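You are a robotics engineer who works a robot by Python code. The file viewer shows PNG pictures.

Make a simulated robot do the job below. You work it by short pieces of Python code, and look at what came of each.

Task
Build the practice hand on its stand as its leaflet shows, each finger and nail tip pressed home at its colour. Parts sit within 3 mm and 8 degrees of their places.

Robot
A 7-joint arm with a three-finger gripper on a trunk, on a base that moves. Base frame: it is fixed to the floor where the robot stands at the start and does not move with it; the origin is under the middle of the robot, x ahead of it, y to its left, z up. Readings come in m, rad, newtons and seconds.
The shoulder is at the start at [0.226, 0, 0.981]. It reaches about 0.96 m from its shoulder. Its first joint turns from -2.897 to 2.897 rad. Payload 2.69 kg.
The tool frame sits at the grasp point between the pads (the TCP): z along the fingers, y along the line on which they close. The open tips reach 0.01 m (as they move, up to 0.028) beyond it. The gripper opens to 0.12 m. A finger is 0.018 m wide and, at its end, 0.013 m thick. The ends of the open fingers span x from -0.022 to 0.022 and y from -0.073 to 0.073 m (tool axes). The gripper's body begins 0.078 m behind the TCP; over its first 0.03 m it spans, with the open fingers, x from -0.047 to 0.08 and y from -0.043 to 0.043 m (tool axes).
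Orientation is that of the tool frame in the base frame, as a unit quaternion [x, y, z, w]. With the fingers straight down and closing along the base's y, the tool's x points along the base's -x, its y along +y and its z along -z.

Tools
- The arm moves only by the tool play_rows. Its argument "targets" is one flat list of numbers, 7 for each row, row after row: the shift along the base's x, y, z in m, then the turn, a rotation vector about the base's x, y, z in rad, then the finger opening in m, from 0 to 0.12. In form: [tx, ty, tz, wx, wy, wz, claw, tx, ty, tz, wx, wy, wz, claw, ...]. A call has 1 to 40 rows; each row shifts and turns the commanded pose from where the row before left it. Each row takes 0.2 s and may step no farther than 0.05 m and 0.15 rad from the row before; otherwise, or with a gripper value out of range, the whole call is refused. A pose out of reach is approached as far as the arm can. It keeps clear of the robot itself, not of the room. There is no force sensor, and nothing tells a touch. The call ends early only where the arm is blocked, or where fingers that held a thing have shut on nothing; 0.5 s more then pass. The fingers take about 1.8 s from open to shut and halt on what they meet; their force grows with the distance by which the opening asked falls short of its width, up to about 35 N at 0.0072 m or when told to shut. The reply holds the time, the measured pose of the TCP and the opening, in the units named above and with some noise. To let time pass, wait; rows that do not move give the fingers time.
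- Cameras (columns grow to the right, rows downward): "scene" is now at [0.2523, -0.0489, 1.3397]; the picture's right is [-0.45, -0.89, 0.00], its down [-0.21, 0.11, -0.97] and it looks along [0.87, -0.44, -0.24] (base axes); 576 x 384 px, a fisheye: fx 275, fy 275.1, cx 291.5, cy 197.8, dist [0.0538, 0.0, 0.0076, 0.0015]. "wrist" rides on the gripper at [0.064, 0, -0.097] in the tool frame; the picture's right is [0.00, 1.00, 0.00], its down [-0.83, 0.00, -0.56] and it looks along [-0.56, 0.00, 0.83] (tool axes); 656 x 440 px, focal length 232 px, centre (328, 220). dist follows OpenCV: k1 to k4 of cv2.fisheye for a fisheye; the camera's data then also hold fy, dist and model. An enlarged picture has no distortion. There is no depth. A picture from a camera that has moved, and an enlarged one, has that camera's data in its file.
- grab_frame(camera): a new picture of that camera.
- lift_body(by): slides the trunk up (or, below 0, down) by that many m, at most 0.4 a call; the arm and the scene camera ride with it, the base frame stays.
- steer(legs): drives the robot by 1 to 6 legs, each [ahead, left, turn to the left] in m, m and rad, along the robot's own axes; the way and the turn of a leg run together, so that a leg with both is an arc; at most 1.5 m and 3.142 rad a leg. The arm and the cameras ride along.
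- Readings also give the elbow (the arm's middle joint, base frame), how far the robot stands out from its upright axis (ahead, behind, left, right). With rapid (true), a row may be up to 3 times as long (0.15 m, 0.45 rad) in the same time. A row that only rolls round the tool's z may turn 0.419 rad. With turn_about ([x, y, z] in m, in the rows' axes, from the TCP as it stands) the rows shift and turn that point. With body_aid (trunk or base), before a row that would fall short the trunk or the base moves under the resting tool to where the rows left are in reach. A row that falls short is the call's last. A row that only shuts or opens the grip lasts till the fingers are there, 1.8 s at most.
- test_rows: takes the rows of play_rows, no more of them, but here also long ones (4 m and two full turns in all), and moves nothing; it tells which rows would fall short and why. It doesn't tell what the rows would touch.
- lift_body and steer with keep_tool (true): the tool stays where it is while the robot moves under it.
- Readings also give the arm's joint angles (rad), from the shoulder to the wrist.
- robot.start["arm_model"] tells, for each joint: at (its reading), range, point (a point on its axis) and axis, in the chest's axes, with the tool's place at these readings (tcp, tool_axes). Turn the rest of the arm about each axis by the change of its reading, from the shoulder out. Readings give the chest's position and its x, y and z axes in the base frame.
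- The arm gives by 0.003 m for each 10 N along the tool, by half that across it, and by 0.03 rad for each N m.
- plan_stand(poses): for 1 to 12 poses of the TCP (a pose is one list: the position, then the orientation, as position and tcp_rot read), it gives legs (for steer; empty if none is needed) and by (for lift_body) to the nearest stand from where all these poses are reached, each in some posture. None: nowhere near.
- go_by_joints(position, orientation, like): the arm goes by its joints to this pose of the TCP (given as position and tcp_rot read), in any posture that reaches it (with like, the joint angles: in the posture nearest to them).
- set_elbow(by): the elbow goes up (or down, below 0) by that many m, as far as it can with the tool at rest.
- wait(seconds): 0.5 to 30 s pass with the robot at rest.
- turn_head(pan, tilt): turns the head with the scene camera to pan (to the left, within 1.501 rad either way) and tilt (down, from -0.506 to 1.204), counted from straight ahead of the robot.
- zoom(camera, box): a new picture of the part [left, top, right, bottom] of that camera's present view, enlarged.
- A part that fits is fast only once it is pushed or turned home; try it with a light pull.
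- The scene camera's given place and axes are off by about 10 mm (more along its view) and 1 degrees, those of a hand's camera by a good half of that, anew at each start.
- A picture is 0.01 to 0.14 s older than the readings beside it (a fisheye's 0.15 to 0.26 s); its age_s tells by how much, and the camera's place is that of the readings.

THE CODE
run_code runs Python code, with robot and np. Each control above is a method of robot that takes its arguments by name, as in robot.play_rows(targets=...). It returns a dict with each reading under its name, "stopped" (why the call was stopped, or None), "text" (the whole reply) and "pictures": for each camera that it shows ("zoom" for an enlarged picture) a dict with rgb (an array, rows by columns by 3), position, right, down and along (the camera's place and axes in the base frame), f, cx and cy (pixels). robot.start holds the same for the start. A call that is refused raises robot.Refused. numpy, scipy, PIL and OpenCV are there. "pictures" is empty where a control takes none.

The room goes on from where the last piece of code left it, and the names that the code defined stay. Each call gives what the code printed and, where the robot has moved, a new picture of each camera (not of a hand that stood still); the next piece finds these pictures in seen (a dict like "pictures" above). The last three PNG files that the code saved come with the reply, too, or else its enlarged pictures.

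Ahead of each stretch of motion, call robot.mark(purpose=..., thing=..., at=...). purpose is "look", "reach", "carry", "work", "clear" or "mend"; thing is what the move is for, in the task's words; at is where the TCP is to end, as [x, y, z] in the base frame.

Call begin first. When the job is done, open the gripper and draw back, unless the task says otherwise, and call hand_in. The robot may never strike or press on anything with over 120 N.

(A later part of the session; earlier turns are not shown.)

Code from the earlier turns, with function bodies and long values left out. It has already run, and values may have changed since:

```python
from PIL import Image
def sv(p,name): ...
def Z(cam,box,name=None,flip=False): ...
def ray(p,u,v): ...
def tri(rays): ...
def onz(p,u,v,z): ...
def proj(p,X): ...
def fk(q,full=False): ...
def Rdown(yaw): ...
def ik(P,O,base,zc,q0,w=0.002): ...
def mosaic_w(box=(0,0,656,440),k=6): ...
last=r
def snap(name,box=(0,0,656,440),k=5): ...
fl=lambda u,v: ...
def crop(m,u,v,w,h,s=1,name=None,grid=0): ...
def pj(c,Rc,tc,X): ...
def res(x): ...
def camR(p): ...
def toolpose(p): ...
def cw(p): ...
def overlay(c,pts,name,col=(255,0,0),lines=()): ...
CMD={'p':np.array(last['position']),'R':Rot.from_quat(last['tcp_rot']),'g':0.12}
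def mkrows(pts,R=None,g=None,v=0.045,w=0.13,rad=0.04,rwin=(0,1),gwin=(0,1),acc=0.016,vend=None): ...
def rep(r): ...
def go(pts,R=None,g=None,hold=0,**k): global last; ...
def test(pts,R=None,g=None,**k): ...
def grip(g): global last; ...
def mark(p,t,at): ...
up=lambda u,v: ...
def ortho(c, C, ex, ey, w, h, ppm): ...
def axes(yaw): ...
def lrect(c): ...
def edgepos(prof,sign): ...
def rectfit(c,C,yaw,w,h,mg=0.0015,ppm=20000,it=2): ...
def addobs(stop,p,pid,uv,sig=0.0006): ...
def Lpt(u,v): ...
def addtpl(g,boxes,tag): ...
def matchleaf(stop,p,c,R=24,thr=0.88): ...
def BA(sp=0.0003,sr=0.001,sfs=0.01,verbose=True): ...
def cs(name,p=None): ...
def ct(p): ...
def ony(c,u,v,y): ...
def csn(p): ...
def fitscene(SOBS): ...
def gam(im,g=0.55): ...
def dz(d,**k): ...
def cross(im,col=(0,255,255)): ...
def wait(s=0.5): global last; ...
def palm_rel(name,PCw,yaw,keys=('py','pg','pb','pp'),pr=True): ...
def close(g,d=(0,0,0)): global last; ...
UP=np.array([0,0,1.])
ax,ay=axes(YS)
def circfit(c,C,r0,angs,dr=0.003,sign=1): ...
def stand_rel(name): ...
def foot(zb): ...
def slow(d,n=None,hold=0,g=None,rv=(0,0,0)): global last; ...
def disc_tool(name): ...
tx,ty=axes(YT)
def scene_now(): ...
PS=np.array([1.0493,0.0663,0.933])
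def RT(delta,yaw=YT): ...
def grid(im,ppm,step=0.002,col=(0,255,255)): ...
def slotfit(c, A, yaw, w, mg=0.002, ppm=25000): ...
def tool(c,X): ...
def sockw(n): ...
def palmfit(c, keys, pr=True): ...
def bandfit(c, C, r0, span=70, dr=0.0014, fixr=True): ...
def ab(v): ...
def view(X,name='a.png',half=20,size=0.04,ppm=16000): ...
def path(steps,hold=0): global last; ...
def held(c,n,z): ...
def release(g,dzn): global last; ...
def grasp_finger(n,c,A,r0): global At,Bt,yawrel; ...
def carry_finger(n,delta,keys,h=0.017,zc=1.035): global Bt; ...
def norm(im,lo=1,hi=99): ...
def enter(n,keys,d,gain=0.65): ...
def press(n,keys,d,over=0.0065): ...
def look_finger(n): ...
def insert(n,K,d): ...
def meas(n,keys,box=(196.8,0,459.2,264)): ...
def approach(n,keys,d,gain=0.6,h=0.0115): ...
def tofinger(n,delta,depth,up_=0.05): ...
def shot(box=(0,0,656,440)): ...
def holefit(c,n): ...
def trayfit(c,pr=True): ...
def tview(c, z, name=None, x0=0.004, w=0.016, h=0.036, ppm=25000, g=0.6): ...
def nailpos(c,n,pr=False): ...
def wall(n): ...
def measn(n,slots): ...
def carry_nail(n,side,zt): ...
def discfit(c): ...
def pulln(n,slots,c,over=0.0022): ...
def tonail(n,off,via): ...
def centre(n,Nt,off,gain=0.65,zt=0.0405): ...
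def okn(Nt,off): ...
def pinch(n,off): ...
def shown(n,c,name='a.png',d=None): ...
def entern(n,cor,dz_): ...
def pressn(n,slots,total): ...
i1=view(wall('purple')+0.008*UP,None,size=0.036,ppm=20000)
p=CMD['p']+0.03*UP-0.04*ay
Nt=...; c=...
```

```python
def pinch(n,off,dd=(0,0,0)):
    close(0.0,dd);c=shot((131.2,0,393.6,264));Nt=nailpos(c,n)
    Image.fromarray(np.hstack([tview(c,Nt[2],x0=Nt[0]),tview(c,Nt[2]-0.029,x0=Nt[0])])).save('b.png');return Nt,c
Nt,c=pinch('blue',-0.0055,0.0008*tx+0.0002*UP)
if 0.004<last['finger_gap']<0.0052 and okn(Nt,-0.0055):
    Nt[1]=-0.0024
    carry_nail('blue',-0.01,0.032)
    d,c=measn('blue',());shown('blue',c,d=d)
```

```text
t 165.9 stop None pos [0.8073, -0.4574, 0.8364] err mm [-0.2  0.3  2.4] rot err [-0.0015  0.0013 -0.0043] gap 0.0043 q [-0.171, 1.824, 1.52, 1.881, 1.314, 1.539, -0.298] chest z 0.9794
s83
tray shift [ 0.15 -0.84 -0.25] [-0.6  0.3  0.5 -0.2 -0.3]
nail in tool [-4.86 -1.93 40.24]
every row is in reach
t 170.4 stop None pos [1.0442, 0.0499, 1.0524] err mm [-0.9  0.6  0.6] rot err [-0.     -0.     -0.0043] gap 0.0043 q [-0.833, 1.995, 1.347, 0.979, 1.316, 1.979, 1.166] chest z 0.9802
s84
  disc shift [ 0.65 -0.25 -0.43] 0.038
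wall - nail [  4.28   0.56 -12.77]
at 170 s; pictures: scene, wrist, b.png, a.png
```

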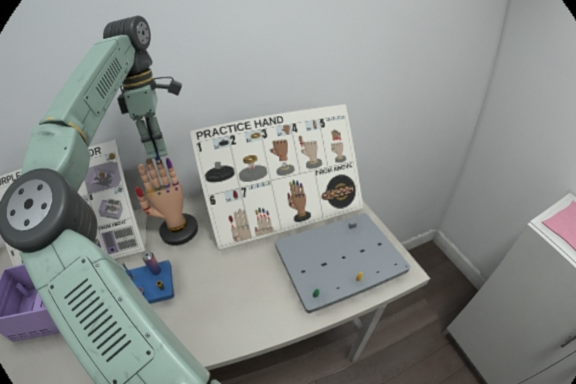

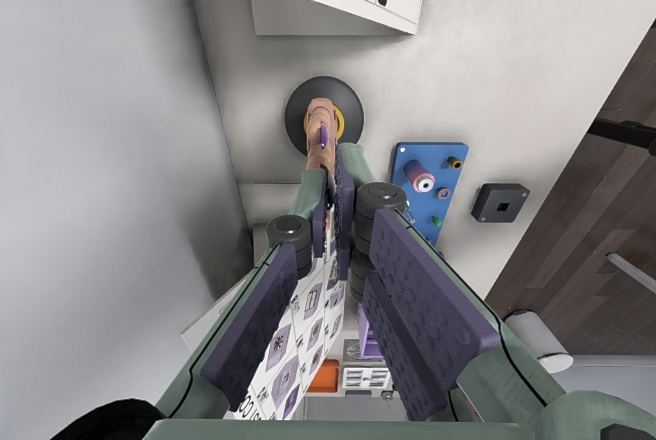

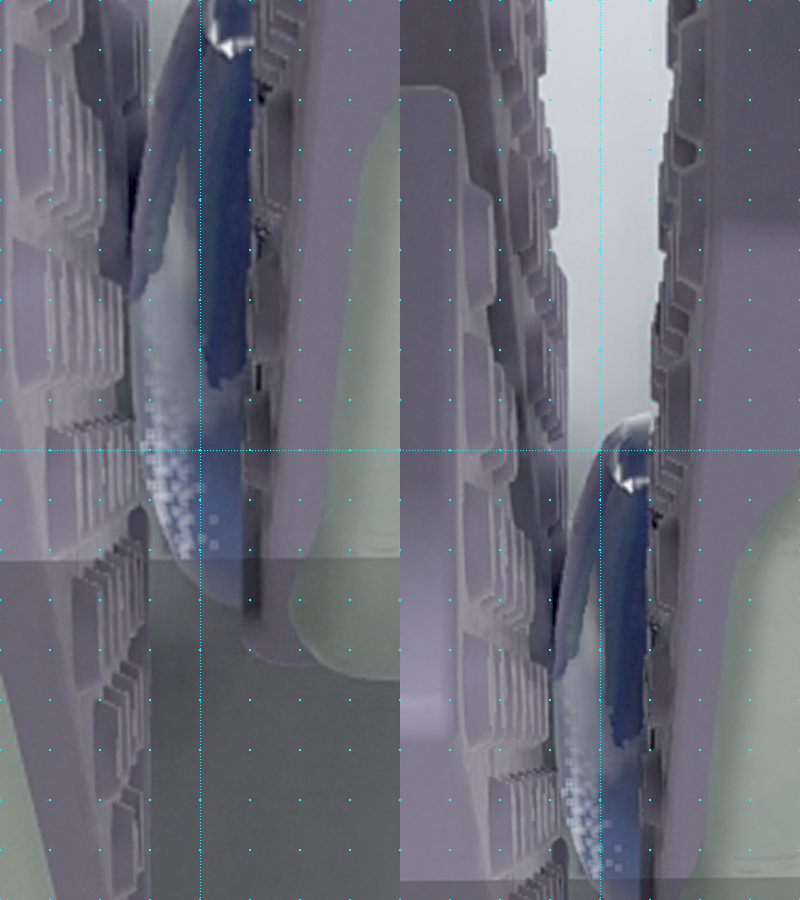

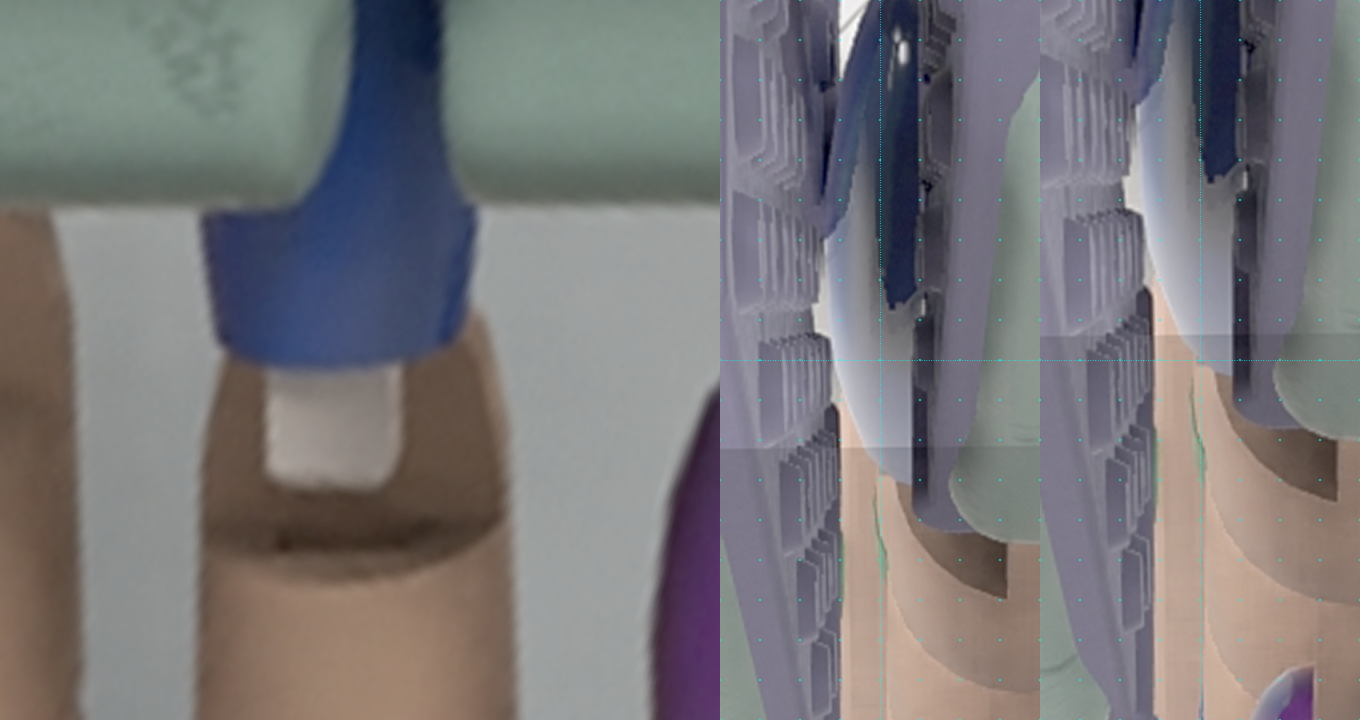

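```python
slow(0.0038*ax+0.0002*ay-0.004*UP,4,hold=2)
d,c=measn('blue',());shown('blue',c,d=d)
Xp=tool(c,wall('purple')-wall('blue')+c['T'][0]+c['T'][1]@Nt+d);_=tview(c,Xp[2],'b.png',x0=Xp[0]-0.003,w=0.024)
```

```text
t 171.7 stop None pos [1.048, 0.0493, 1.0471] err mm [-0.9 -0.8 -0.7] rot err [-0.     -0.     -0.0043] gap 0.0043 q [-0.822, 1.99, 1.354, 0.969, 1.323, 1.976, 1.171] chest z 0.9802
s85
  disc shift [-0.71  0.04 -1.4 ] 0.033
wall - nail [ 0.36  0.96 -8.95]
at 172 s; pictures: scene, wrist, a.png, b.png
```

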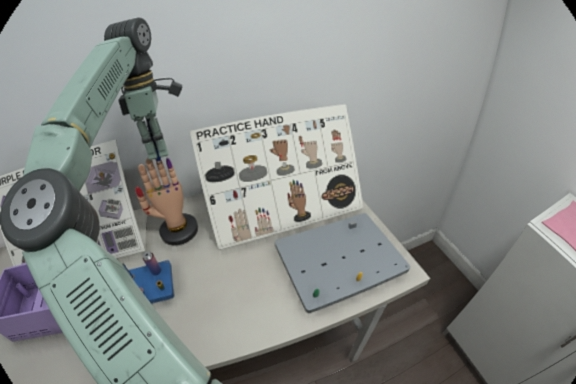

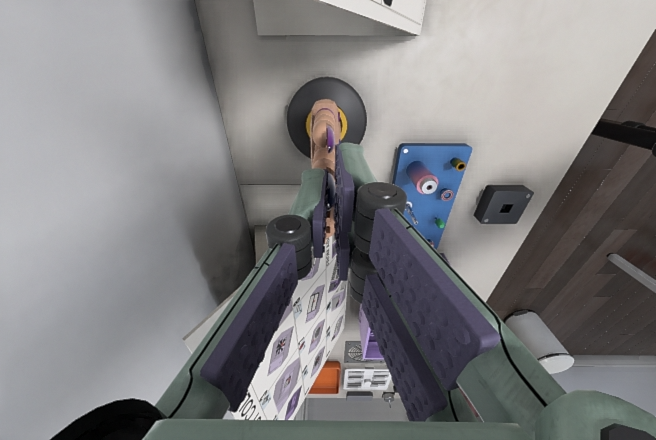

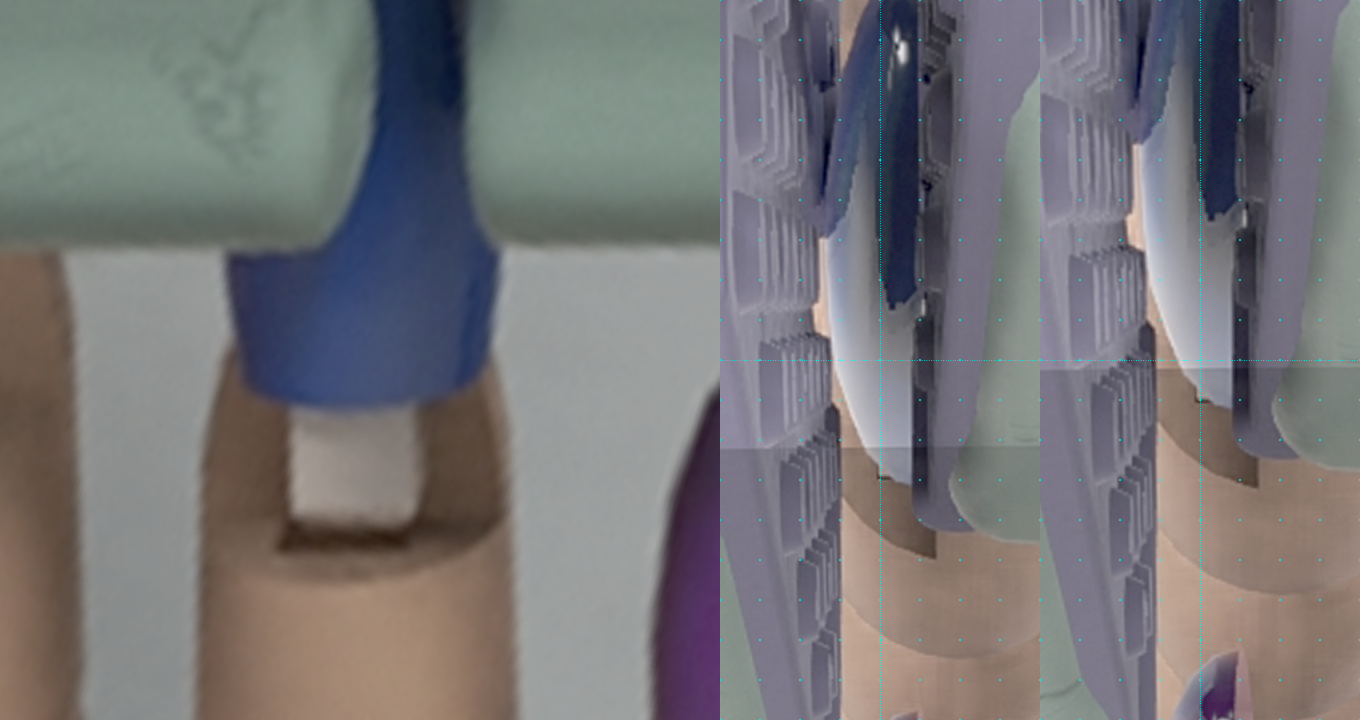

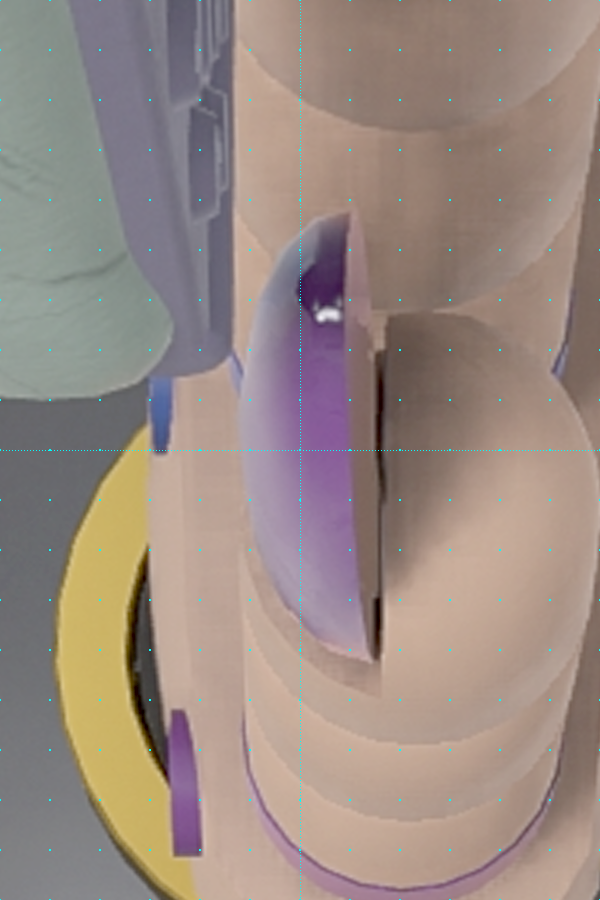

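```python
seat=CMD['p'][2]+d[2];print('seat cmd (d=0)',seat)
entern('blue',0.0006*ax+0.0006*ay,d[2])
d,c=measn('blue',());shown('blue',c,d=d)
```

```text
seat cmd (d=0) 1.0388876169428913
t 173.0 stop None pos [1.0482, 0.05, 1.0445] err mm [-1.2 -0.8  2.1] rot err [-0.     -0.     -0.0043] gap 0.0043 q [-0.829, 1.984, 1.354, 0.979, 1.325, 1.967, 1.168] chest z 0.9803
s86
  disc shift [-0.59  1.07 -0.64] 0.033
wall - nail [ 0.3   0.32 -5.12]
at 173 s; pictures: scene, wrist, a.png
```

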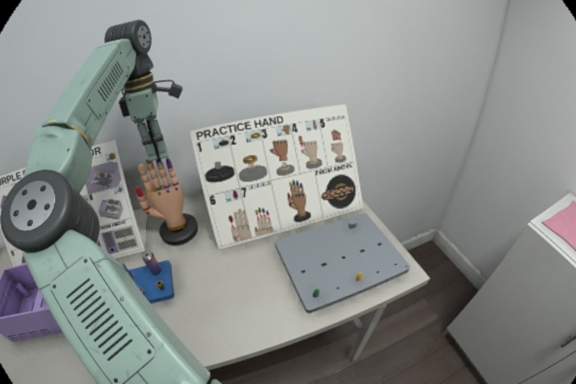

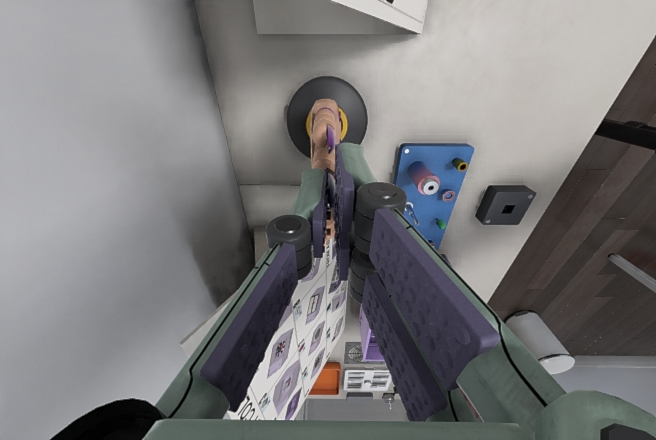

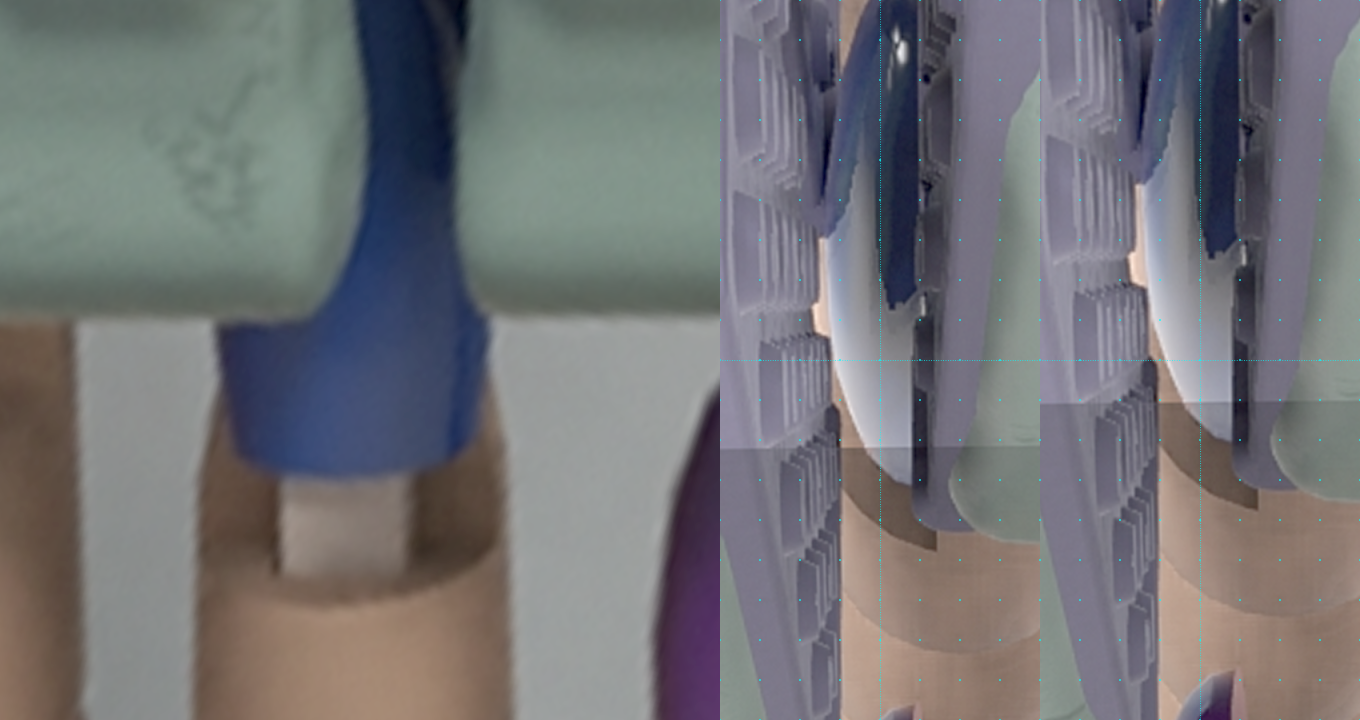

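```python
for s_,ks in (('s17',('py','pg')),('s18',('py','pg')),('s20',('py','pg')),('s24',('pg','pb','pp'))):
    c_=cs(s_);sh,yw=palmfit(c_,ks,pr=False);D,e=discfit(c_);print('palm over disc',s_,ab(D-PS-sh).round(2),round(e*1e3,3))
def hand(name='c.png'):
    s=csn(Z('scene',[130,150,186,206]));im=gam(ortho(s,PS+0.015*ay-0.0015*ax+0.04*UP,-ay,-UP,0.125,0.14,10000),0.8);Image.fromarray(im).save(name);return im
slow(0.0006*ax+[0,0,1.0325-CMD['p'][2]],6,hold=3)
d,c=measn('blue',());shown('blue',c,'b.png',d=d)
if d[2]>0.0:
    slow(-0.0003*ax+[0,0,1.0394-CMD['p'][2]],3,hold=3);d,c=measn('blue',());shown('blue',c,d=d)
_=hand()
```

```text
palm over disc s17 [   0.14   -0.04 -136.62] 0.03
palm over disc s18 [  -0.09   -0.2  -136.57] 0.03
palm over disc s20 [   0.09   -0.13 -136.71] 0.027
palm over disc s24 [  -0.1    -0.02 -136.63] 0.03
t 174.9 stop None pos [1.0484, 0.0494, 1.0386] err mm [-1.6 -1.5  6.1] rot err [ 0.0015 -0.0013 -0.0043] gap 0.0043 q [-0.834, 1.974, 1.356, 0.995, 1.328, 1.958, 1.162] chest z 0.9815
s87
  disc shift [ 1.05  0.44 -0.98] 0.034
wall - nail [0.19 0.21 0.69]
t 176.2 stop None pos [1.0488, 0.0494, 1.0387] err mm [-0.9 -1.5 -0.7] rot err [-0.0015  0.0013 -0.0043] gap 0.0043 q [-0.831, 1.977, 1.358, 0.988, 1.326, 1.963, 1.164] chest z 0.9805
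s88
  disc shift [ 1.4  -1.72 -0.6 ] 0.036
wall - nail [ 0.27 -0.06  0.54]
at 176 s; pictures: scene, wrist, b.png, a.png, c.png
```

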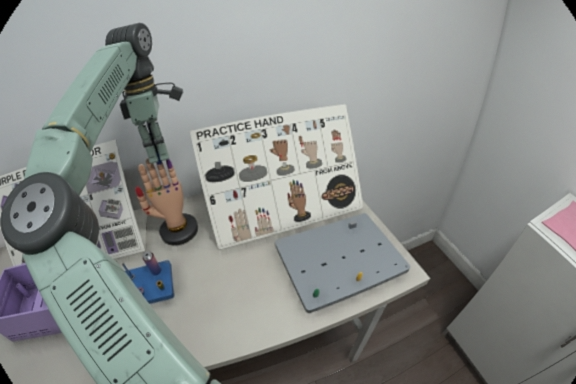

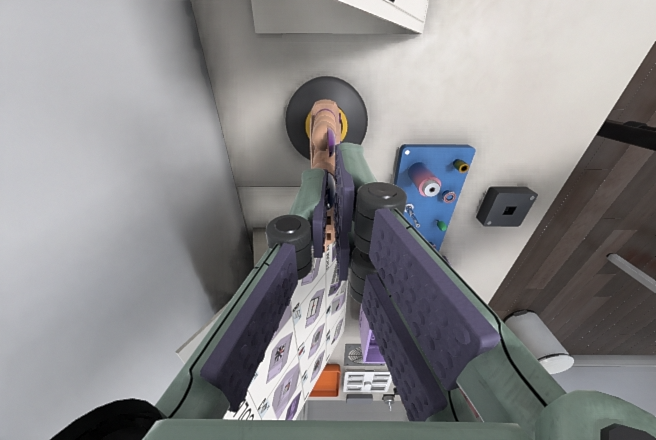

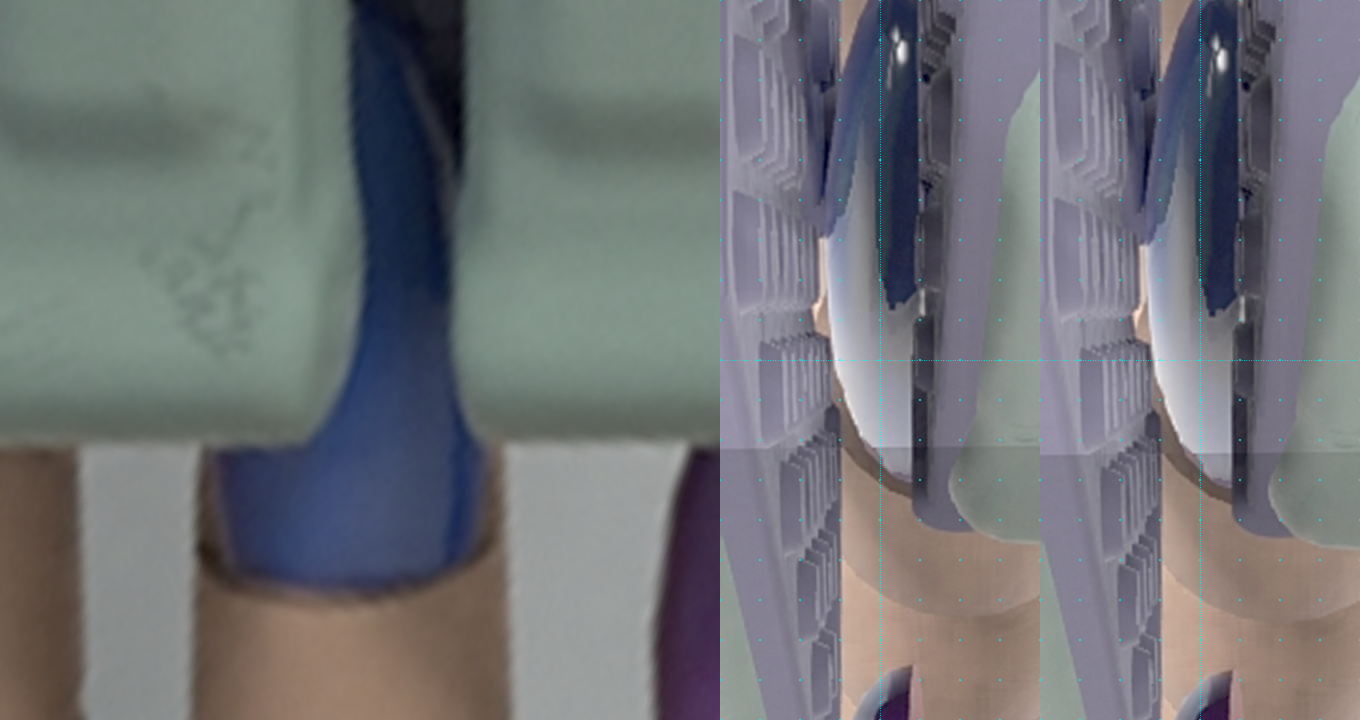

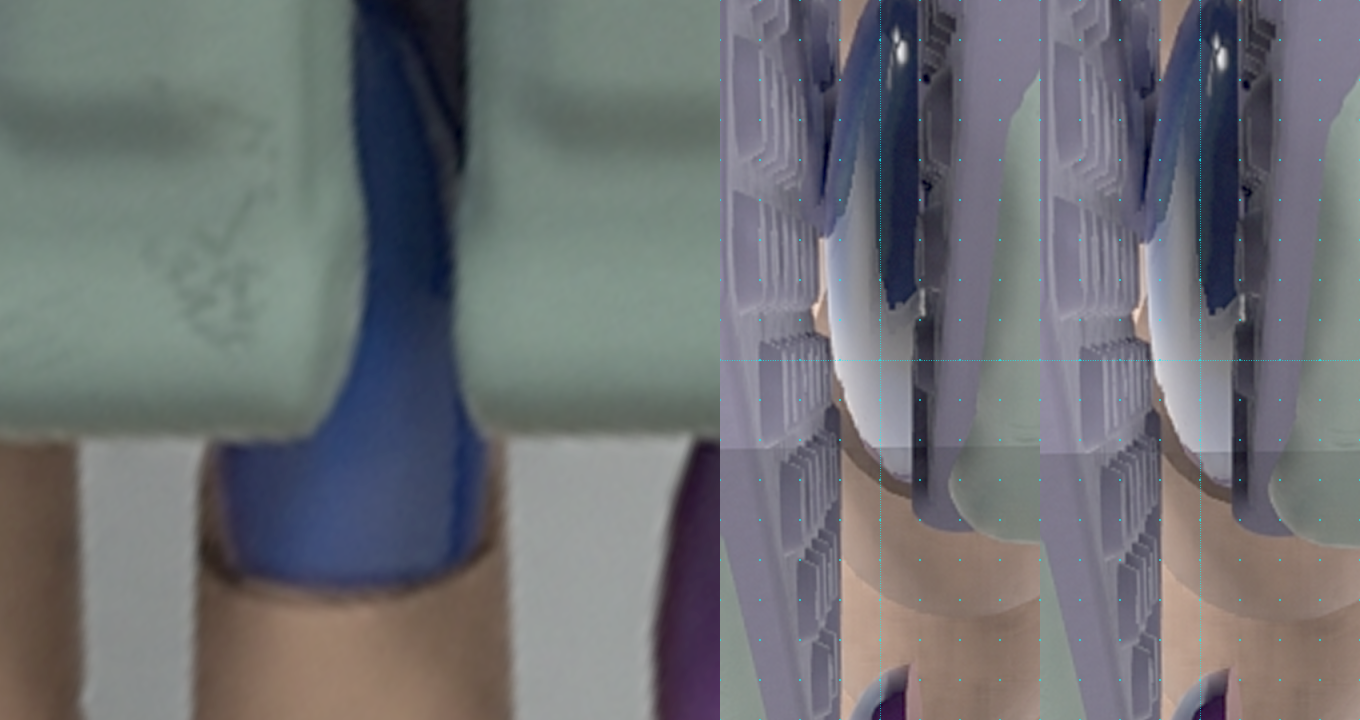

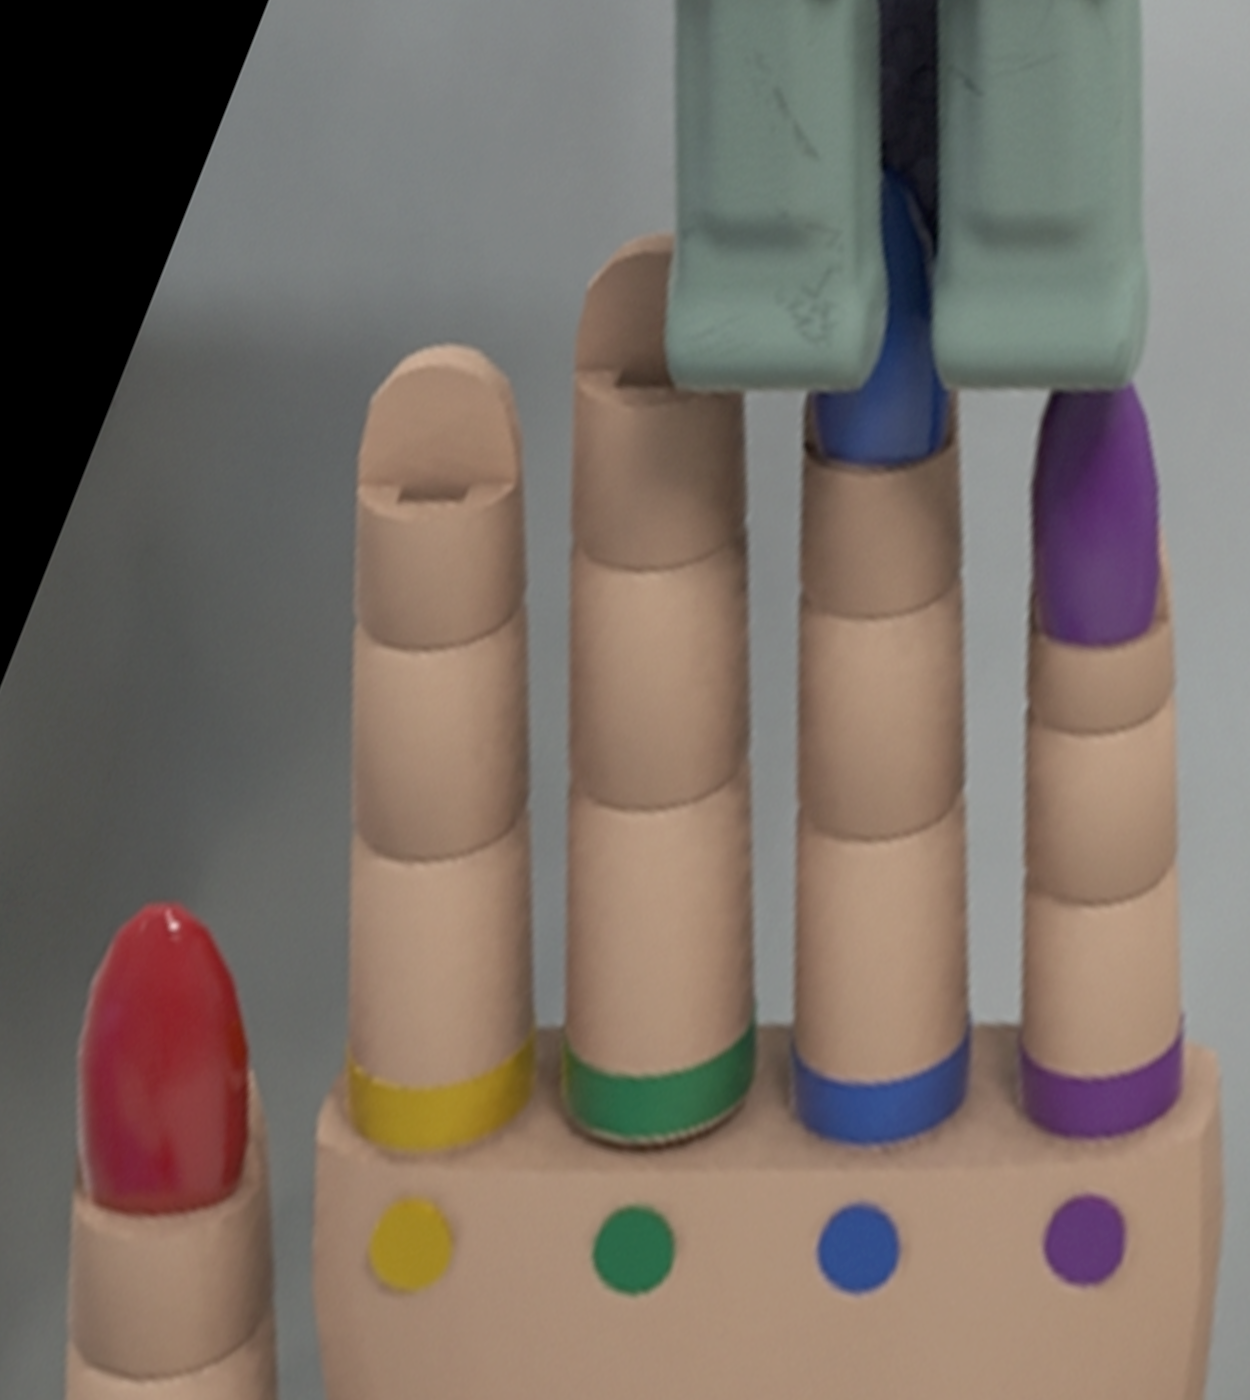

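```python
mark('clear','blue nail tip',CMD['p'])
release(0.026,-0.001)
G=CMD['p']+0.004*ax-0.0005*ay;G[2]=1.0125
mark('mend','blue finger',G)
go([[G[0],G[1],1.033],G],rad=0.004,acc=0.005,v=0.01,hold=2)
Bt=np.array([-0.0057,0,0.080])
d,c=meas('blue',(),(131.2,0,524.8,264))
Image.fromarray(np.hstack([tview(c,0.013,x0=-0.005,w=0.036,h=0.07,ppm=10000),view(wall('red')+0.008*UP,None,size=0.035,ppm=20000)])).save('a.png')
```

```text
t 177.1 stop None pos [1.0495, 0.051, 1.0377] err mm [-0.2  0.1 -0.7] rot err [-0.0017  0.0041 -0.0043] gap 0.0261 q [-0.829, 1.976, 1.36, 0.983, 1.326, 1.963, 1.168] chest z 0.9805
t 178.6 stop None pos [1.0523, 0.0515, 1.0121] err mm [-1.4  0.5 -0.4] rot err [-0.0017  0.0041 -0.0043] gap 0.0261 q [-0.848, 1.939, 1.37, 1.038, 1.337, 1.925, 1.145] chest z 0.9805
s89 shift [ 0.59 -0.68 -0.9 ] 0.029 socket - base [-0.3  -0.48 -0.48]
at 179 s; pictures: scene, wrist, a.png
```

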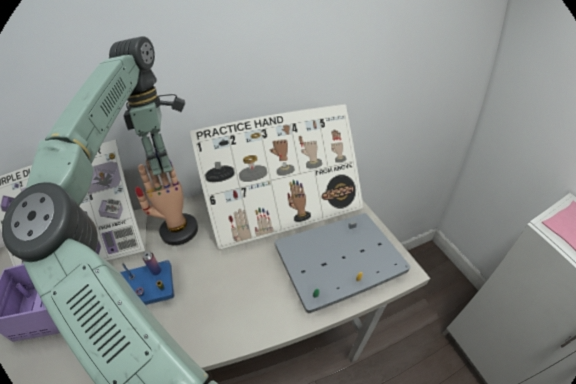

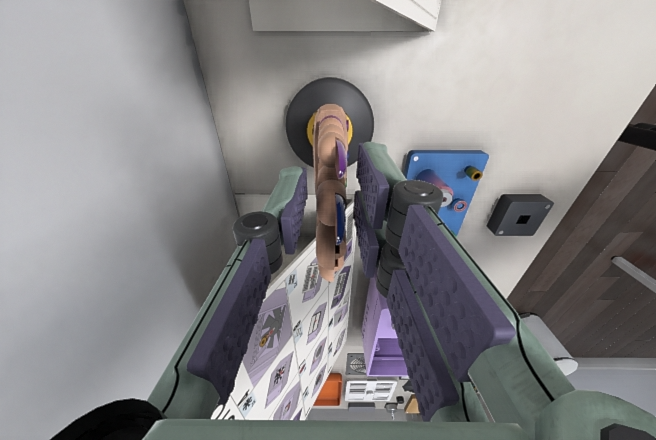

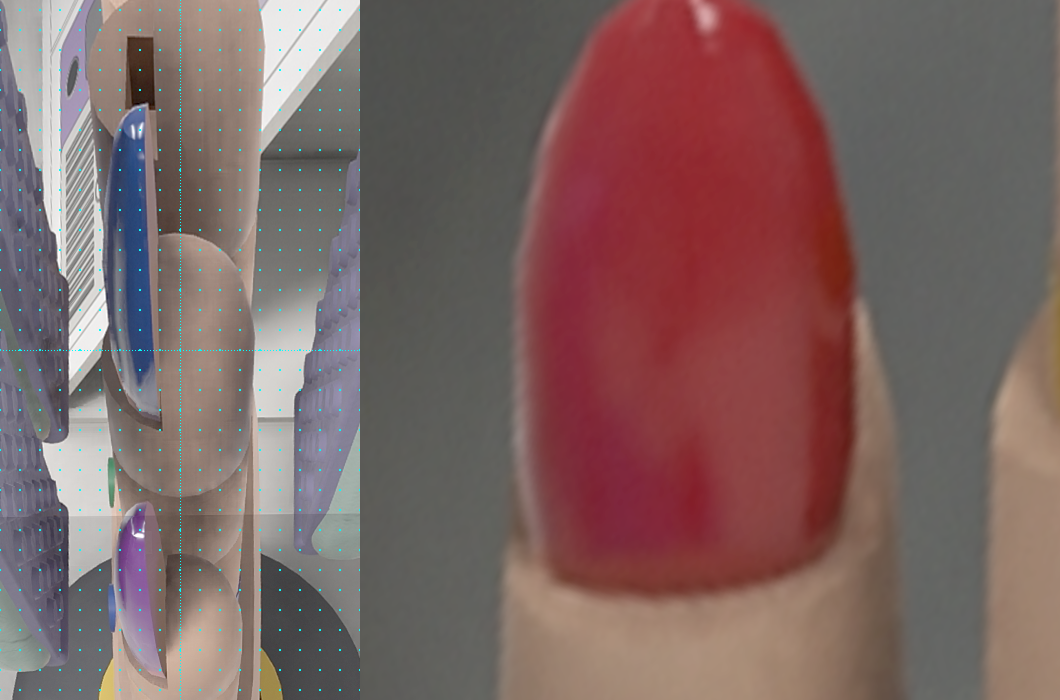

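```python
close(0.008)
BX=(131.2,0,524.8,264)
d0,c=meas('blue',(),BX);Bt=Bt+c['T'][1].T@d0;Z0=CMD['p'].copy()
slow(0.0025*UP,2,hold=4)
d,c=meas('blue',(),BX);_=view(sockw('blue')+0.006*UP)
```

```text
t 179.6 stop None pos [1.0523, 0.0515, 1.0122] err mm [-1.4  0.5 -0.3] rot err [-0.0017  0.0041 -0.0043] gap 0.016 q [-0.848, 1.939, 1.37, 1.038, 1.337, 1.925, 1.145] chest z 0.9805
s90 shift [ 0.57 -0.7  -0.92] 0.032 socket - base [-0.22 -0.5  -0.49]
t 180.9 stop None pos [1.0522, 0.0514, 1.0122] err mm [-1.5  0.4 -2.8] rot err [-0.0015  0.0013 -0.0071] gap 0.016 q [-0.85, 1.941, 1.37, 1.042, 1.337, 1.925, 1.143] chest z 0.9804
s91 shift [ 0.61 -0.69 -0.93] 0.031 socket - base [0.02 0.07 0.  ]
at 181 s; pictures: scene, wrist, a.png
```

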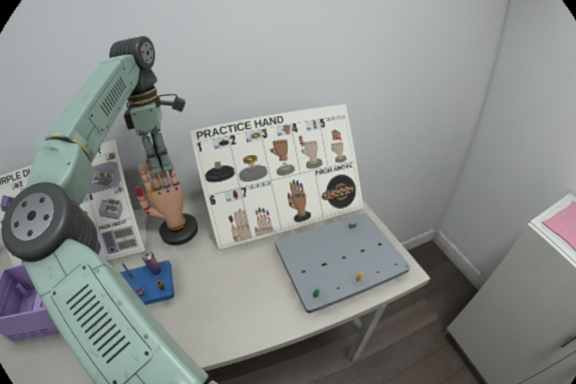

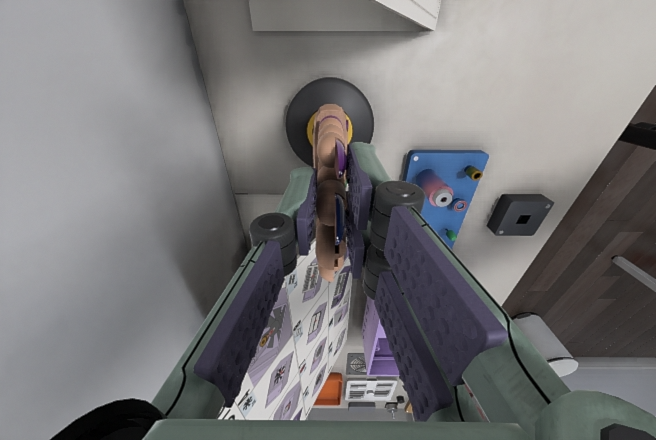

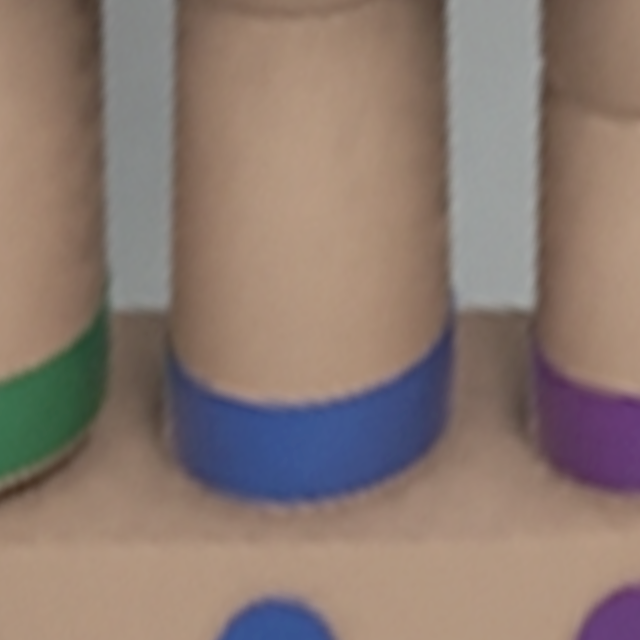

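```python
for st in (0.0007,0.0007,0.0008,0.001):
    slow(st*UP,1,hold=3);d,c=meas('blue',(),BX);print('   pull',round((CMD['p'][2]-Z0[2])*1e3,2),'moved',round(-d[2]*1e3,2))
    if -d[2]>0.0012: break
_=view(sockw('blue')+0.006*UP)
```

```text
t 181.8 stop None pos [1.0523, 0.0513, 1.0122] err mm [-1.4  0.3 -3.5] rot err [-0.0017  0.0041 -0.0043] gap 0.016 q [-0.85, 1.941, 1.37, 1.04, 1.337, 1.925, 1.143] chest z 0.9804
s92 shift [ 0.55 -0.7  -0.91] 0.036 socket - base [0.01 0.08 0.02]
   pull 3.2 moved -0.02
t 182.7 stop None pos [1.0526, 0.0504, 1.017] err mm [-1.1 -0.6  0.6] rot err [-0.0002  0.0028 -0.0043] gap 0.016 q [-0.845, 1.946, 1.368, 1.03, 1.335, 1.93, 1.147] chest z 0.9806
s93 shift [ 0.42 -0.17 -0.57] 0.036 socket - base [ 0.3   0.59 -4.23]
   pull 3.9 moved 4.23
at 183 s; pictures: scene, wrist, a.png
```

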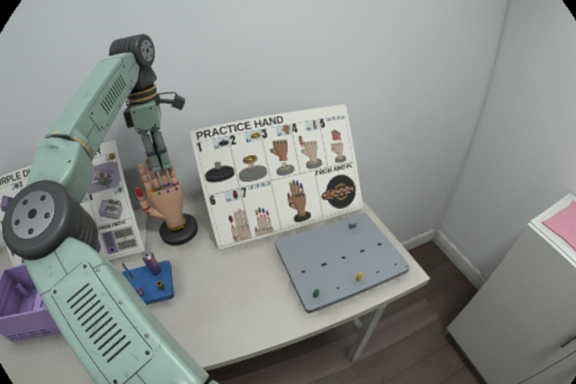

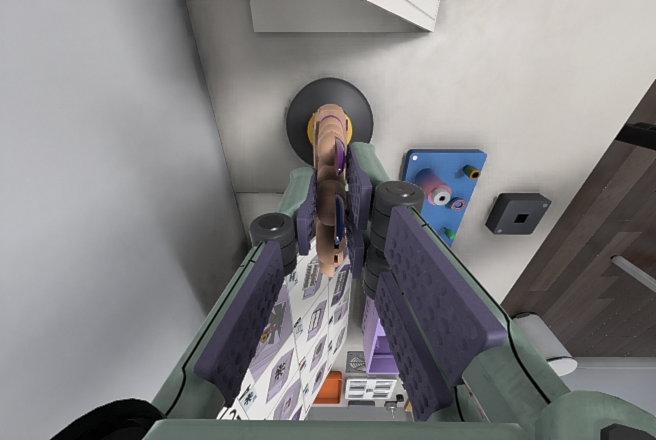

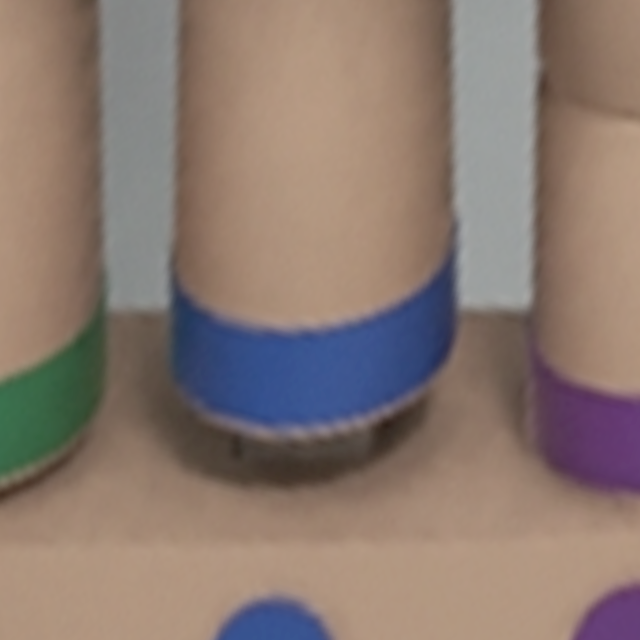

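```python
mark('mend','blue finger',Z0)
slow(0.0003*ay+[0,0,Z0[2]-0.005-CMD['p'][2]],4,hold=2);d,c=meas('blue',(),BX)
slow([0,0,Z0[2]+0.0015-CMD['p'][2]],2,hold=4);d,c=meas('blue',(),BX)
i1=view(sockw('blue')+0.006*UP,None)
if abs(d[2])<0.0003:
    mark('clear','blue finger',Z0)
    release(0.026,-0.0015)
    G=CMD['p']+(0.022+0.0052+0.0052)*ay+0.0125*UP
    mark('mend','green finger',G)
    go([G],acc=0.006,v=0.012,hold=2)
    Bt=np.array([0.0053,0,0.093])
    d,c=meas('green',(),BX)
    Image.fromarray(np.hstack([i1,tview(c,0.019,x0=0.005,w=0.036,h=0.064,ppm=10000)])).save('a.png')
else: Image.fromarray(i1).save('a.png')
```

```text
t 184.0 stop None pos [1.0533, 0.0514, 1.0125] err mm [-0.3  0.1  5. ] rot err [-0.     -0.     -0.0015] gap 0.016 q [-0.852, 1.937, 1.368, 1.045, 1.337, 1.92, 1.141] chest z 0.9807
s94 shift [ 2.39  0.23 -0.5 ] 0.037 socket - base [ 0.78 -0.02  0.07]
t 185.3 stop None pos [1.0536, 0.0515, 1.0126] err mm [-0.   0.2 -1.4] rot err [-0.0017  0.0041 -0.0043] gap 0.016 q [-0.85, 1.939, 1.368, 1.042, 1.337, 1.923, 1.143] chest z 0.9805
s95 shift [ 0.91  0.42 -0.61] 0.029 socket - base [ 0.03 -0.07  0.01]
t 186.0 stop None pos [1.0534, 0.0527, 1.0132] err mm [-0.2  1.4  0.7] rot err [-0.0017  0.0041 -0.0043] gap 0.0255 q [-0.85, 1.939, 1.37, 1.037, 1.337, 1.923, 1.147] chest z 0.9805
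t 187.5 stop None pos [1.0465, 0.083, 1.0246] err mm [-2.  -0.3 -0.4] rot err [-0.0017  0.0041 -0.0043] gap 0.0255 q [-0.869, 1.955, 1.37, 0.97, 1.347, 1.946, 1.23] chest z 0.9805
s96 shift [ 0.5  -0.4   0.85] 0.028 socket - base [-0.29 -0.19  0.43]
at 188 s; pictures: scene, wrist, a.png
```

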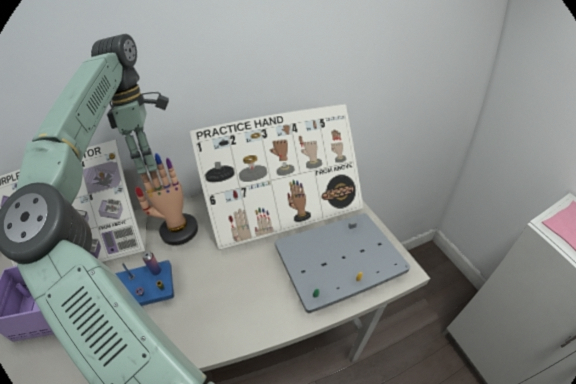

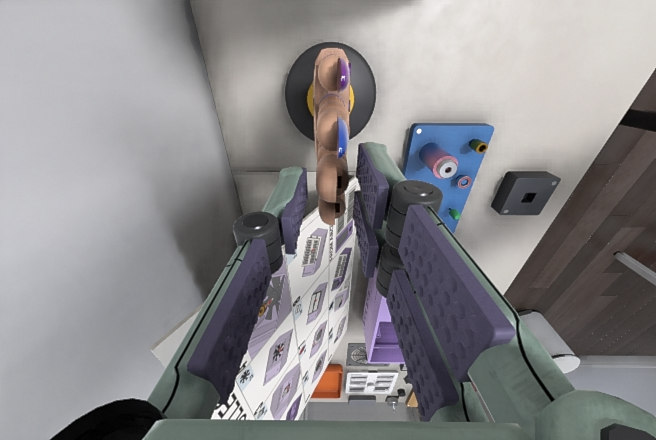

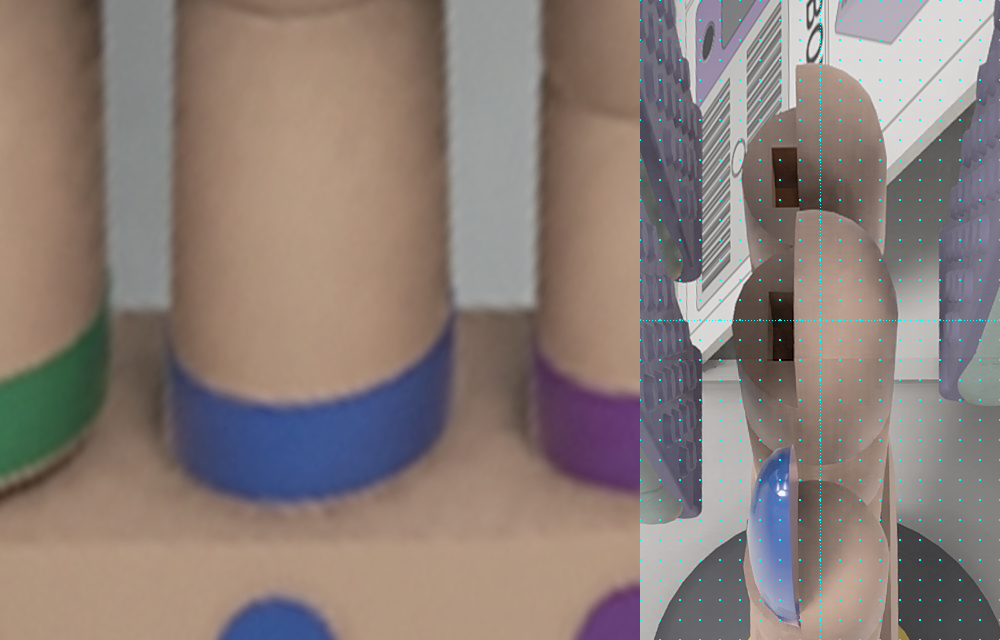

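```python
close(0.008)
d0,c=meas('green',(),BX);Bt=Bt+c['T'][1].T@d0;Z0=CMD['p'].copy()
slow(-0.0058*UP,3,hold=2);d,c=meas('green',(),BX);dp=d[2]
slow([0,0,Z0[2]-dp+0.0015-CMD['p'][2]],2,hold=4);d,c=meas('green',(),BX)
_=view(sockw('green')+0.006*UP)
```

```text
t 188.5 stop None pos [1.0465, 0.083, 1.0246] err mm [-2.  -0.3 -0.4] rot err [-0.0017  0.0041 -0.0043] gap 0.0169 q [-0.869, 1.955, 1.37, 0.97, 1.347, 1.946, 1.23] chest z 0.9805
s97 shift [ 0.53 -0.37  0.86] 0.03 socket - base [-0.28 -0.21  0.42]
t 189.6 stop None pos [1.0475, 0.0829, 1.0241] err mm [-1.  -0.4  4.9] rot err [-0.0026 -0.003  -0.0043] gap 0.0169 q [-0.876, 1.951, 1.368, 0.984, 1.347, 1.939, 1.223] chest z 0.9807
s98 shift [ 0.97  0.17 -1.37] 0.027 socket - base [ 0.23 -0.22  1.23]
t 190.9 stop None pos [1.0478, 0.0831, 1.0241] err mm [-0.7 -0.2 -1.2] rot err [-0.003   0.0026 -0.0015] gap 0.0169 q [-0.874, 1.953, 1.368, 0.979, 1.346, 1.943, 1.227] chest z 0.9804
s99 shift [ 0.42  1.5  -0.74] 0.034 socket - base [0.13 0.14 1.23]
at 191 s; pictures: scene, wrist, a.png
```

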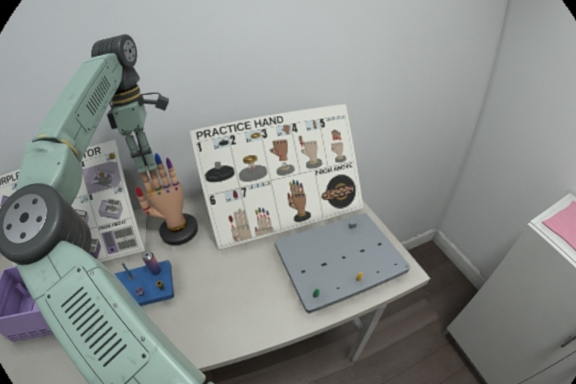

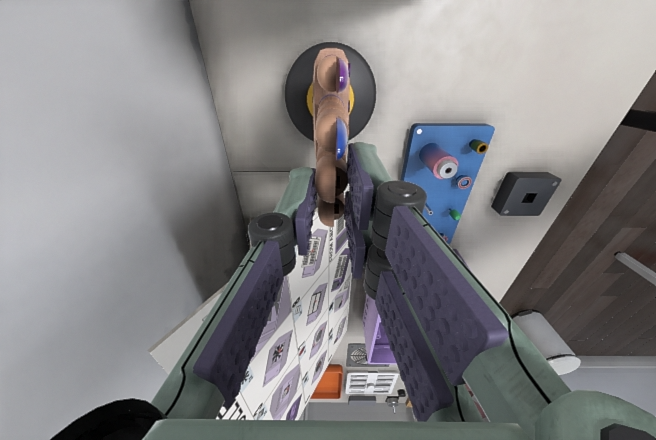

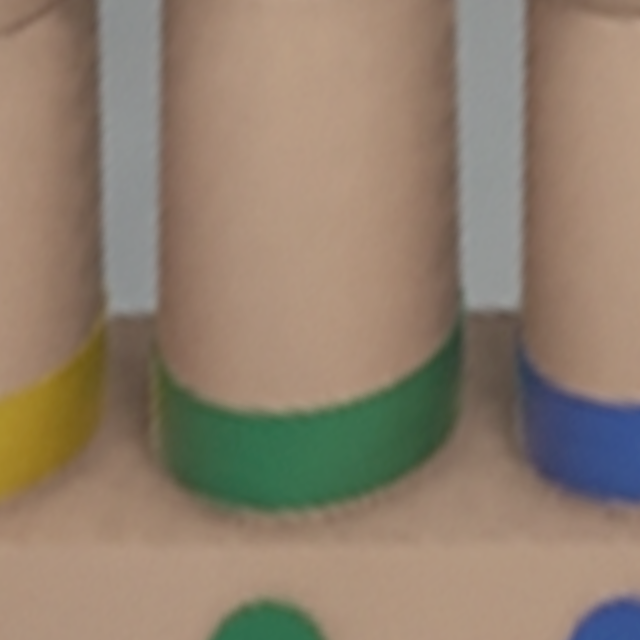

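```python
mark('clear','green finger',CMD['p'])
release(0.026,-0.0013)
G=np.array([1.0358,0.1314,0.9660])
mark('mend','red nail tip',G)
go([CMD['p']+0.051*ay-0.002*ax,G],g=0.012,gwin=(0.6,1),rad=0.012,acc=0.008,v=0.02,hold=2)
Nt=np.array([0.0055,-0.0024,0.040])
d,c=measn('red',('yellow',));shown('red',c,d=d)
```

```text
t 191.8 stop None pos [1.0486, 0.0832, 1.0245] err mm [ 0.1 -0.1  0.5] rot err [-0.003   0.0026 -0.0015] gap 0.0257 q [-0.871, 1.955, 1.368, 0.976, 1.346, 1.944, 1.229] chest z 0.9806
t 193.8 stop None pos [1.0342, 0.1307, 0.9645] err mm [-1.6 -0.7 -1.5] rot err [-0.003   0.0026 -0.0043] gap 0.0115 q [-0.997, 1.866, 1.391, 1.093, 1.379, 1.862, 1.264] chest z 0.9805
s100
  disc shift [ 0.41  0.69 -0.54] 0.026
  slot yellow [ 0.08 -0.33  0.  ] 6.65 0.175 14.8 True
wall - nail [ 1.23 -0.56 -0.6 ]
at 194 s; pictures: scene, wrist, a.png
```

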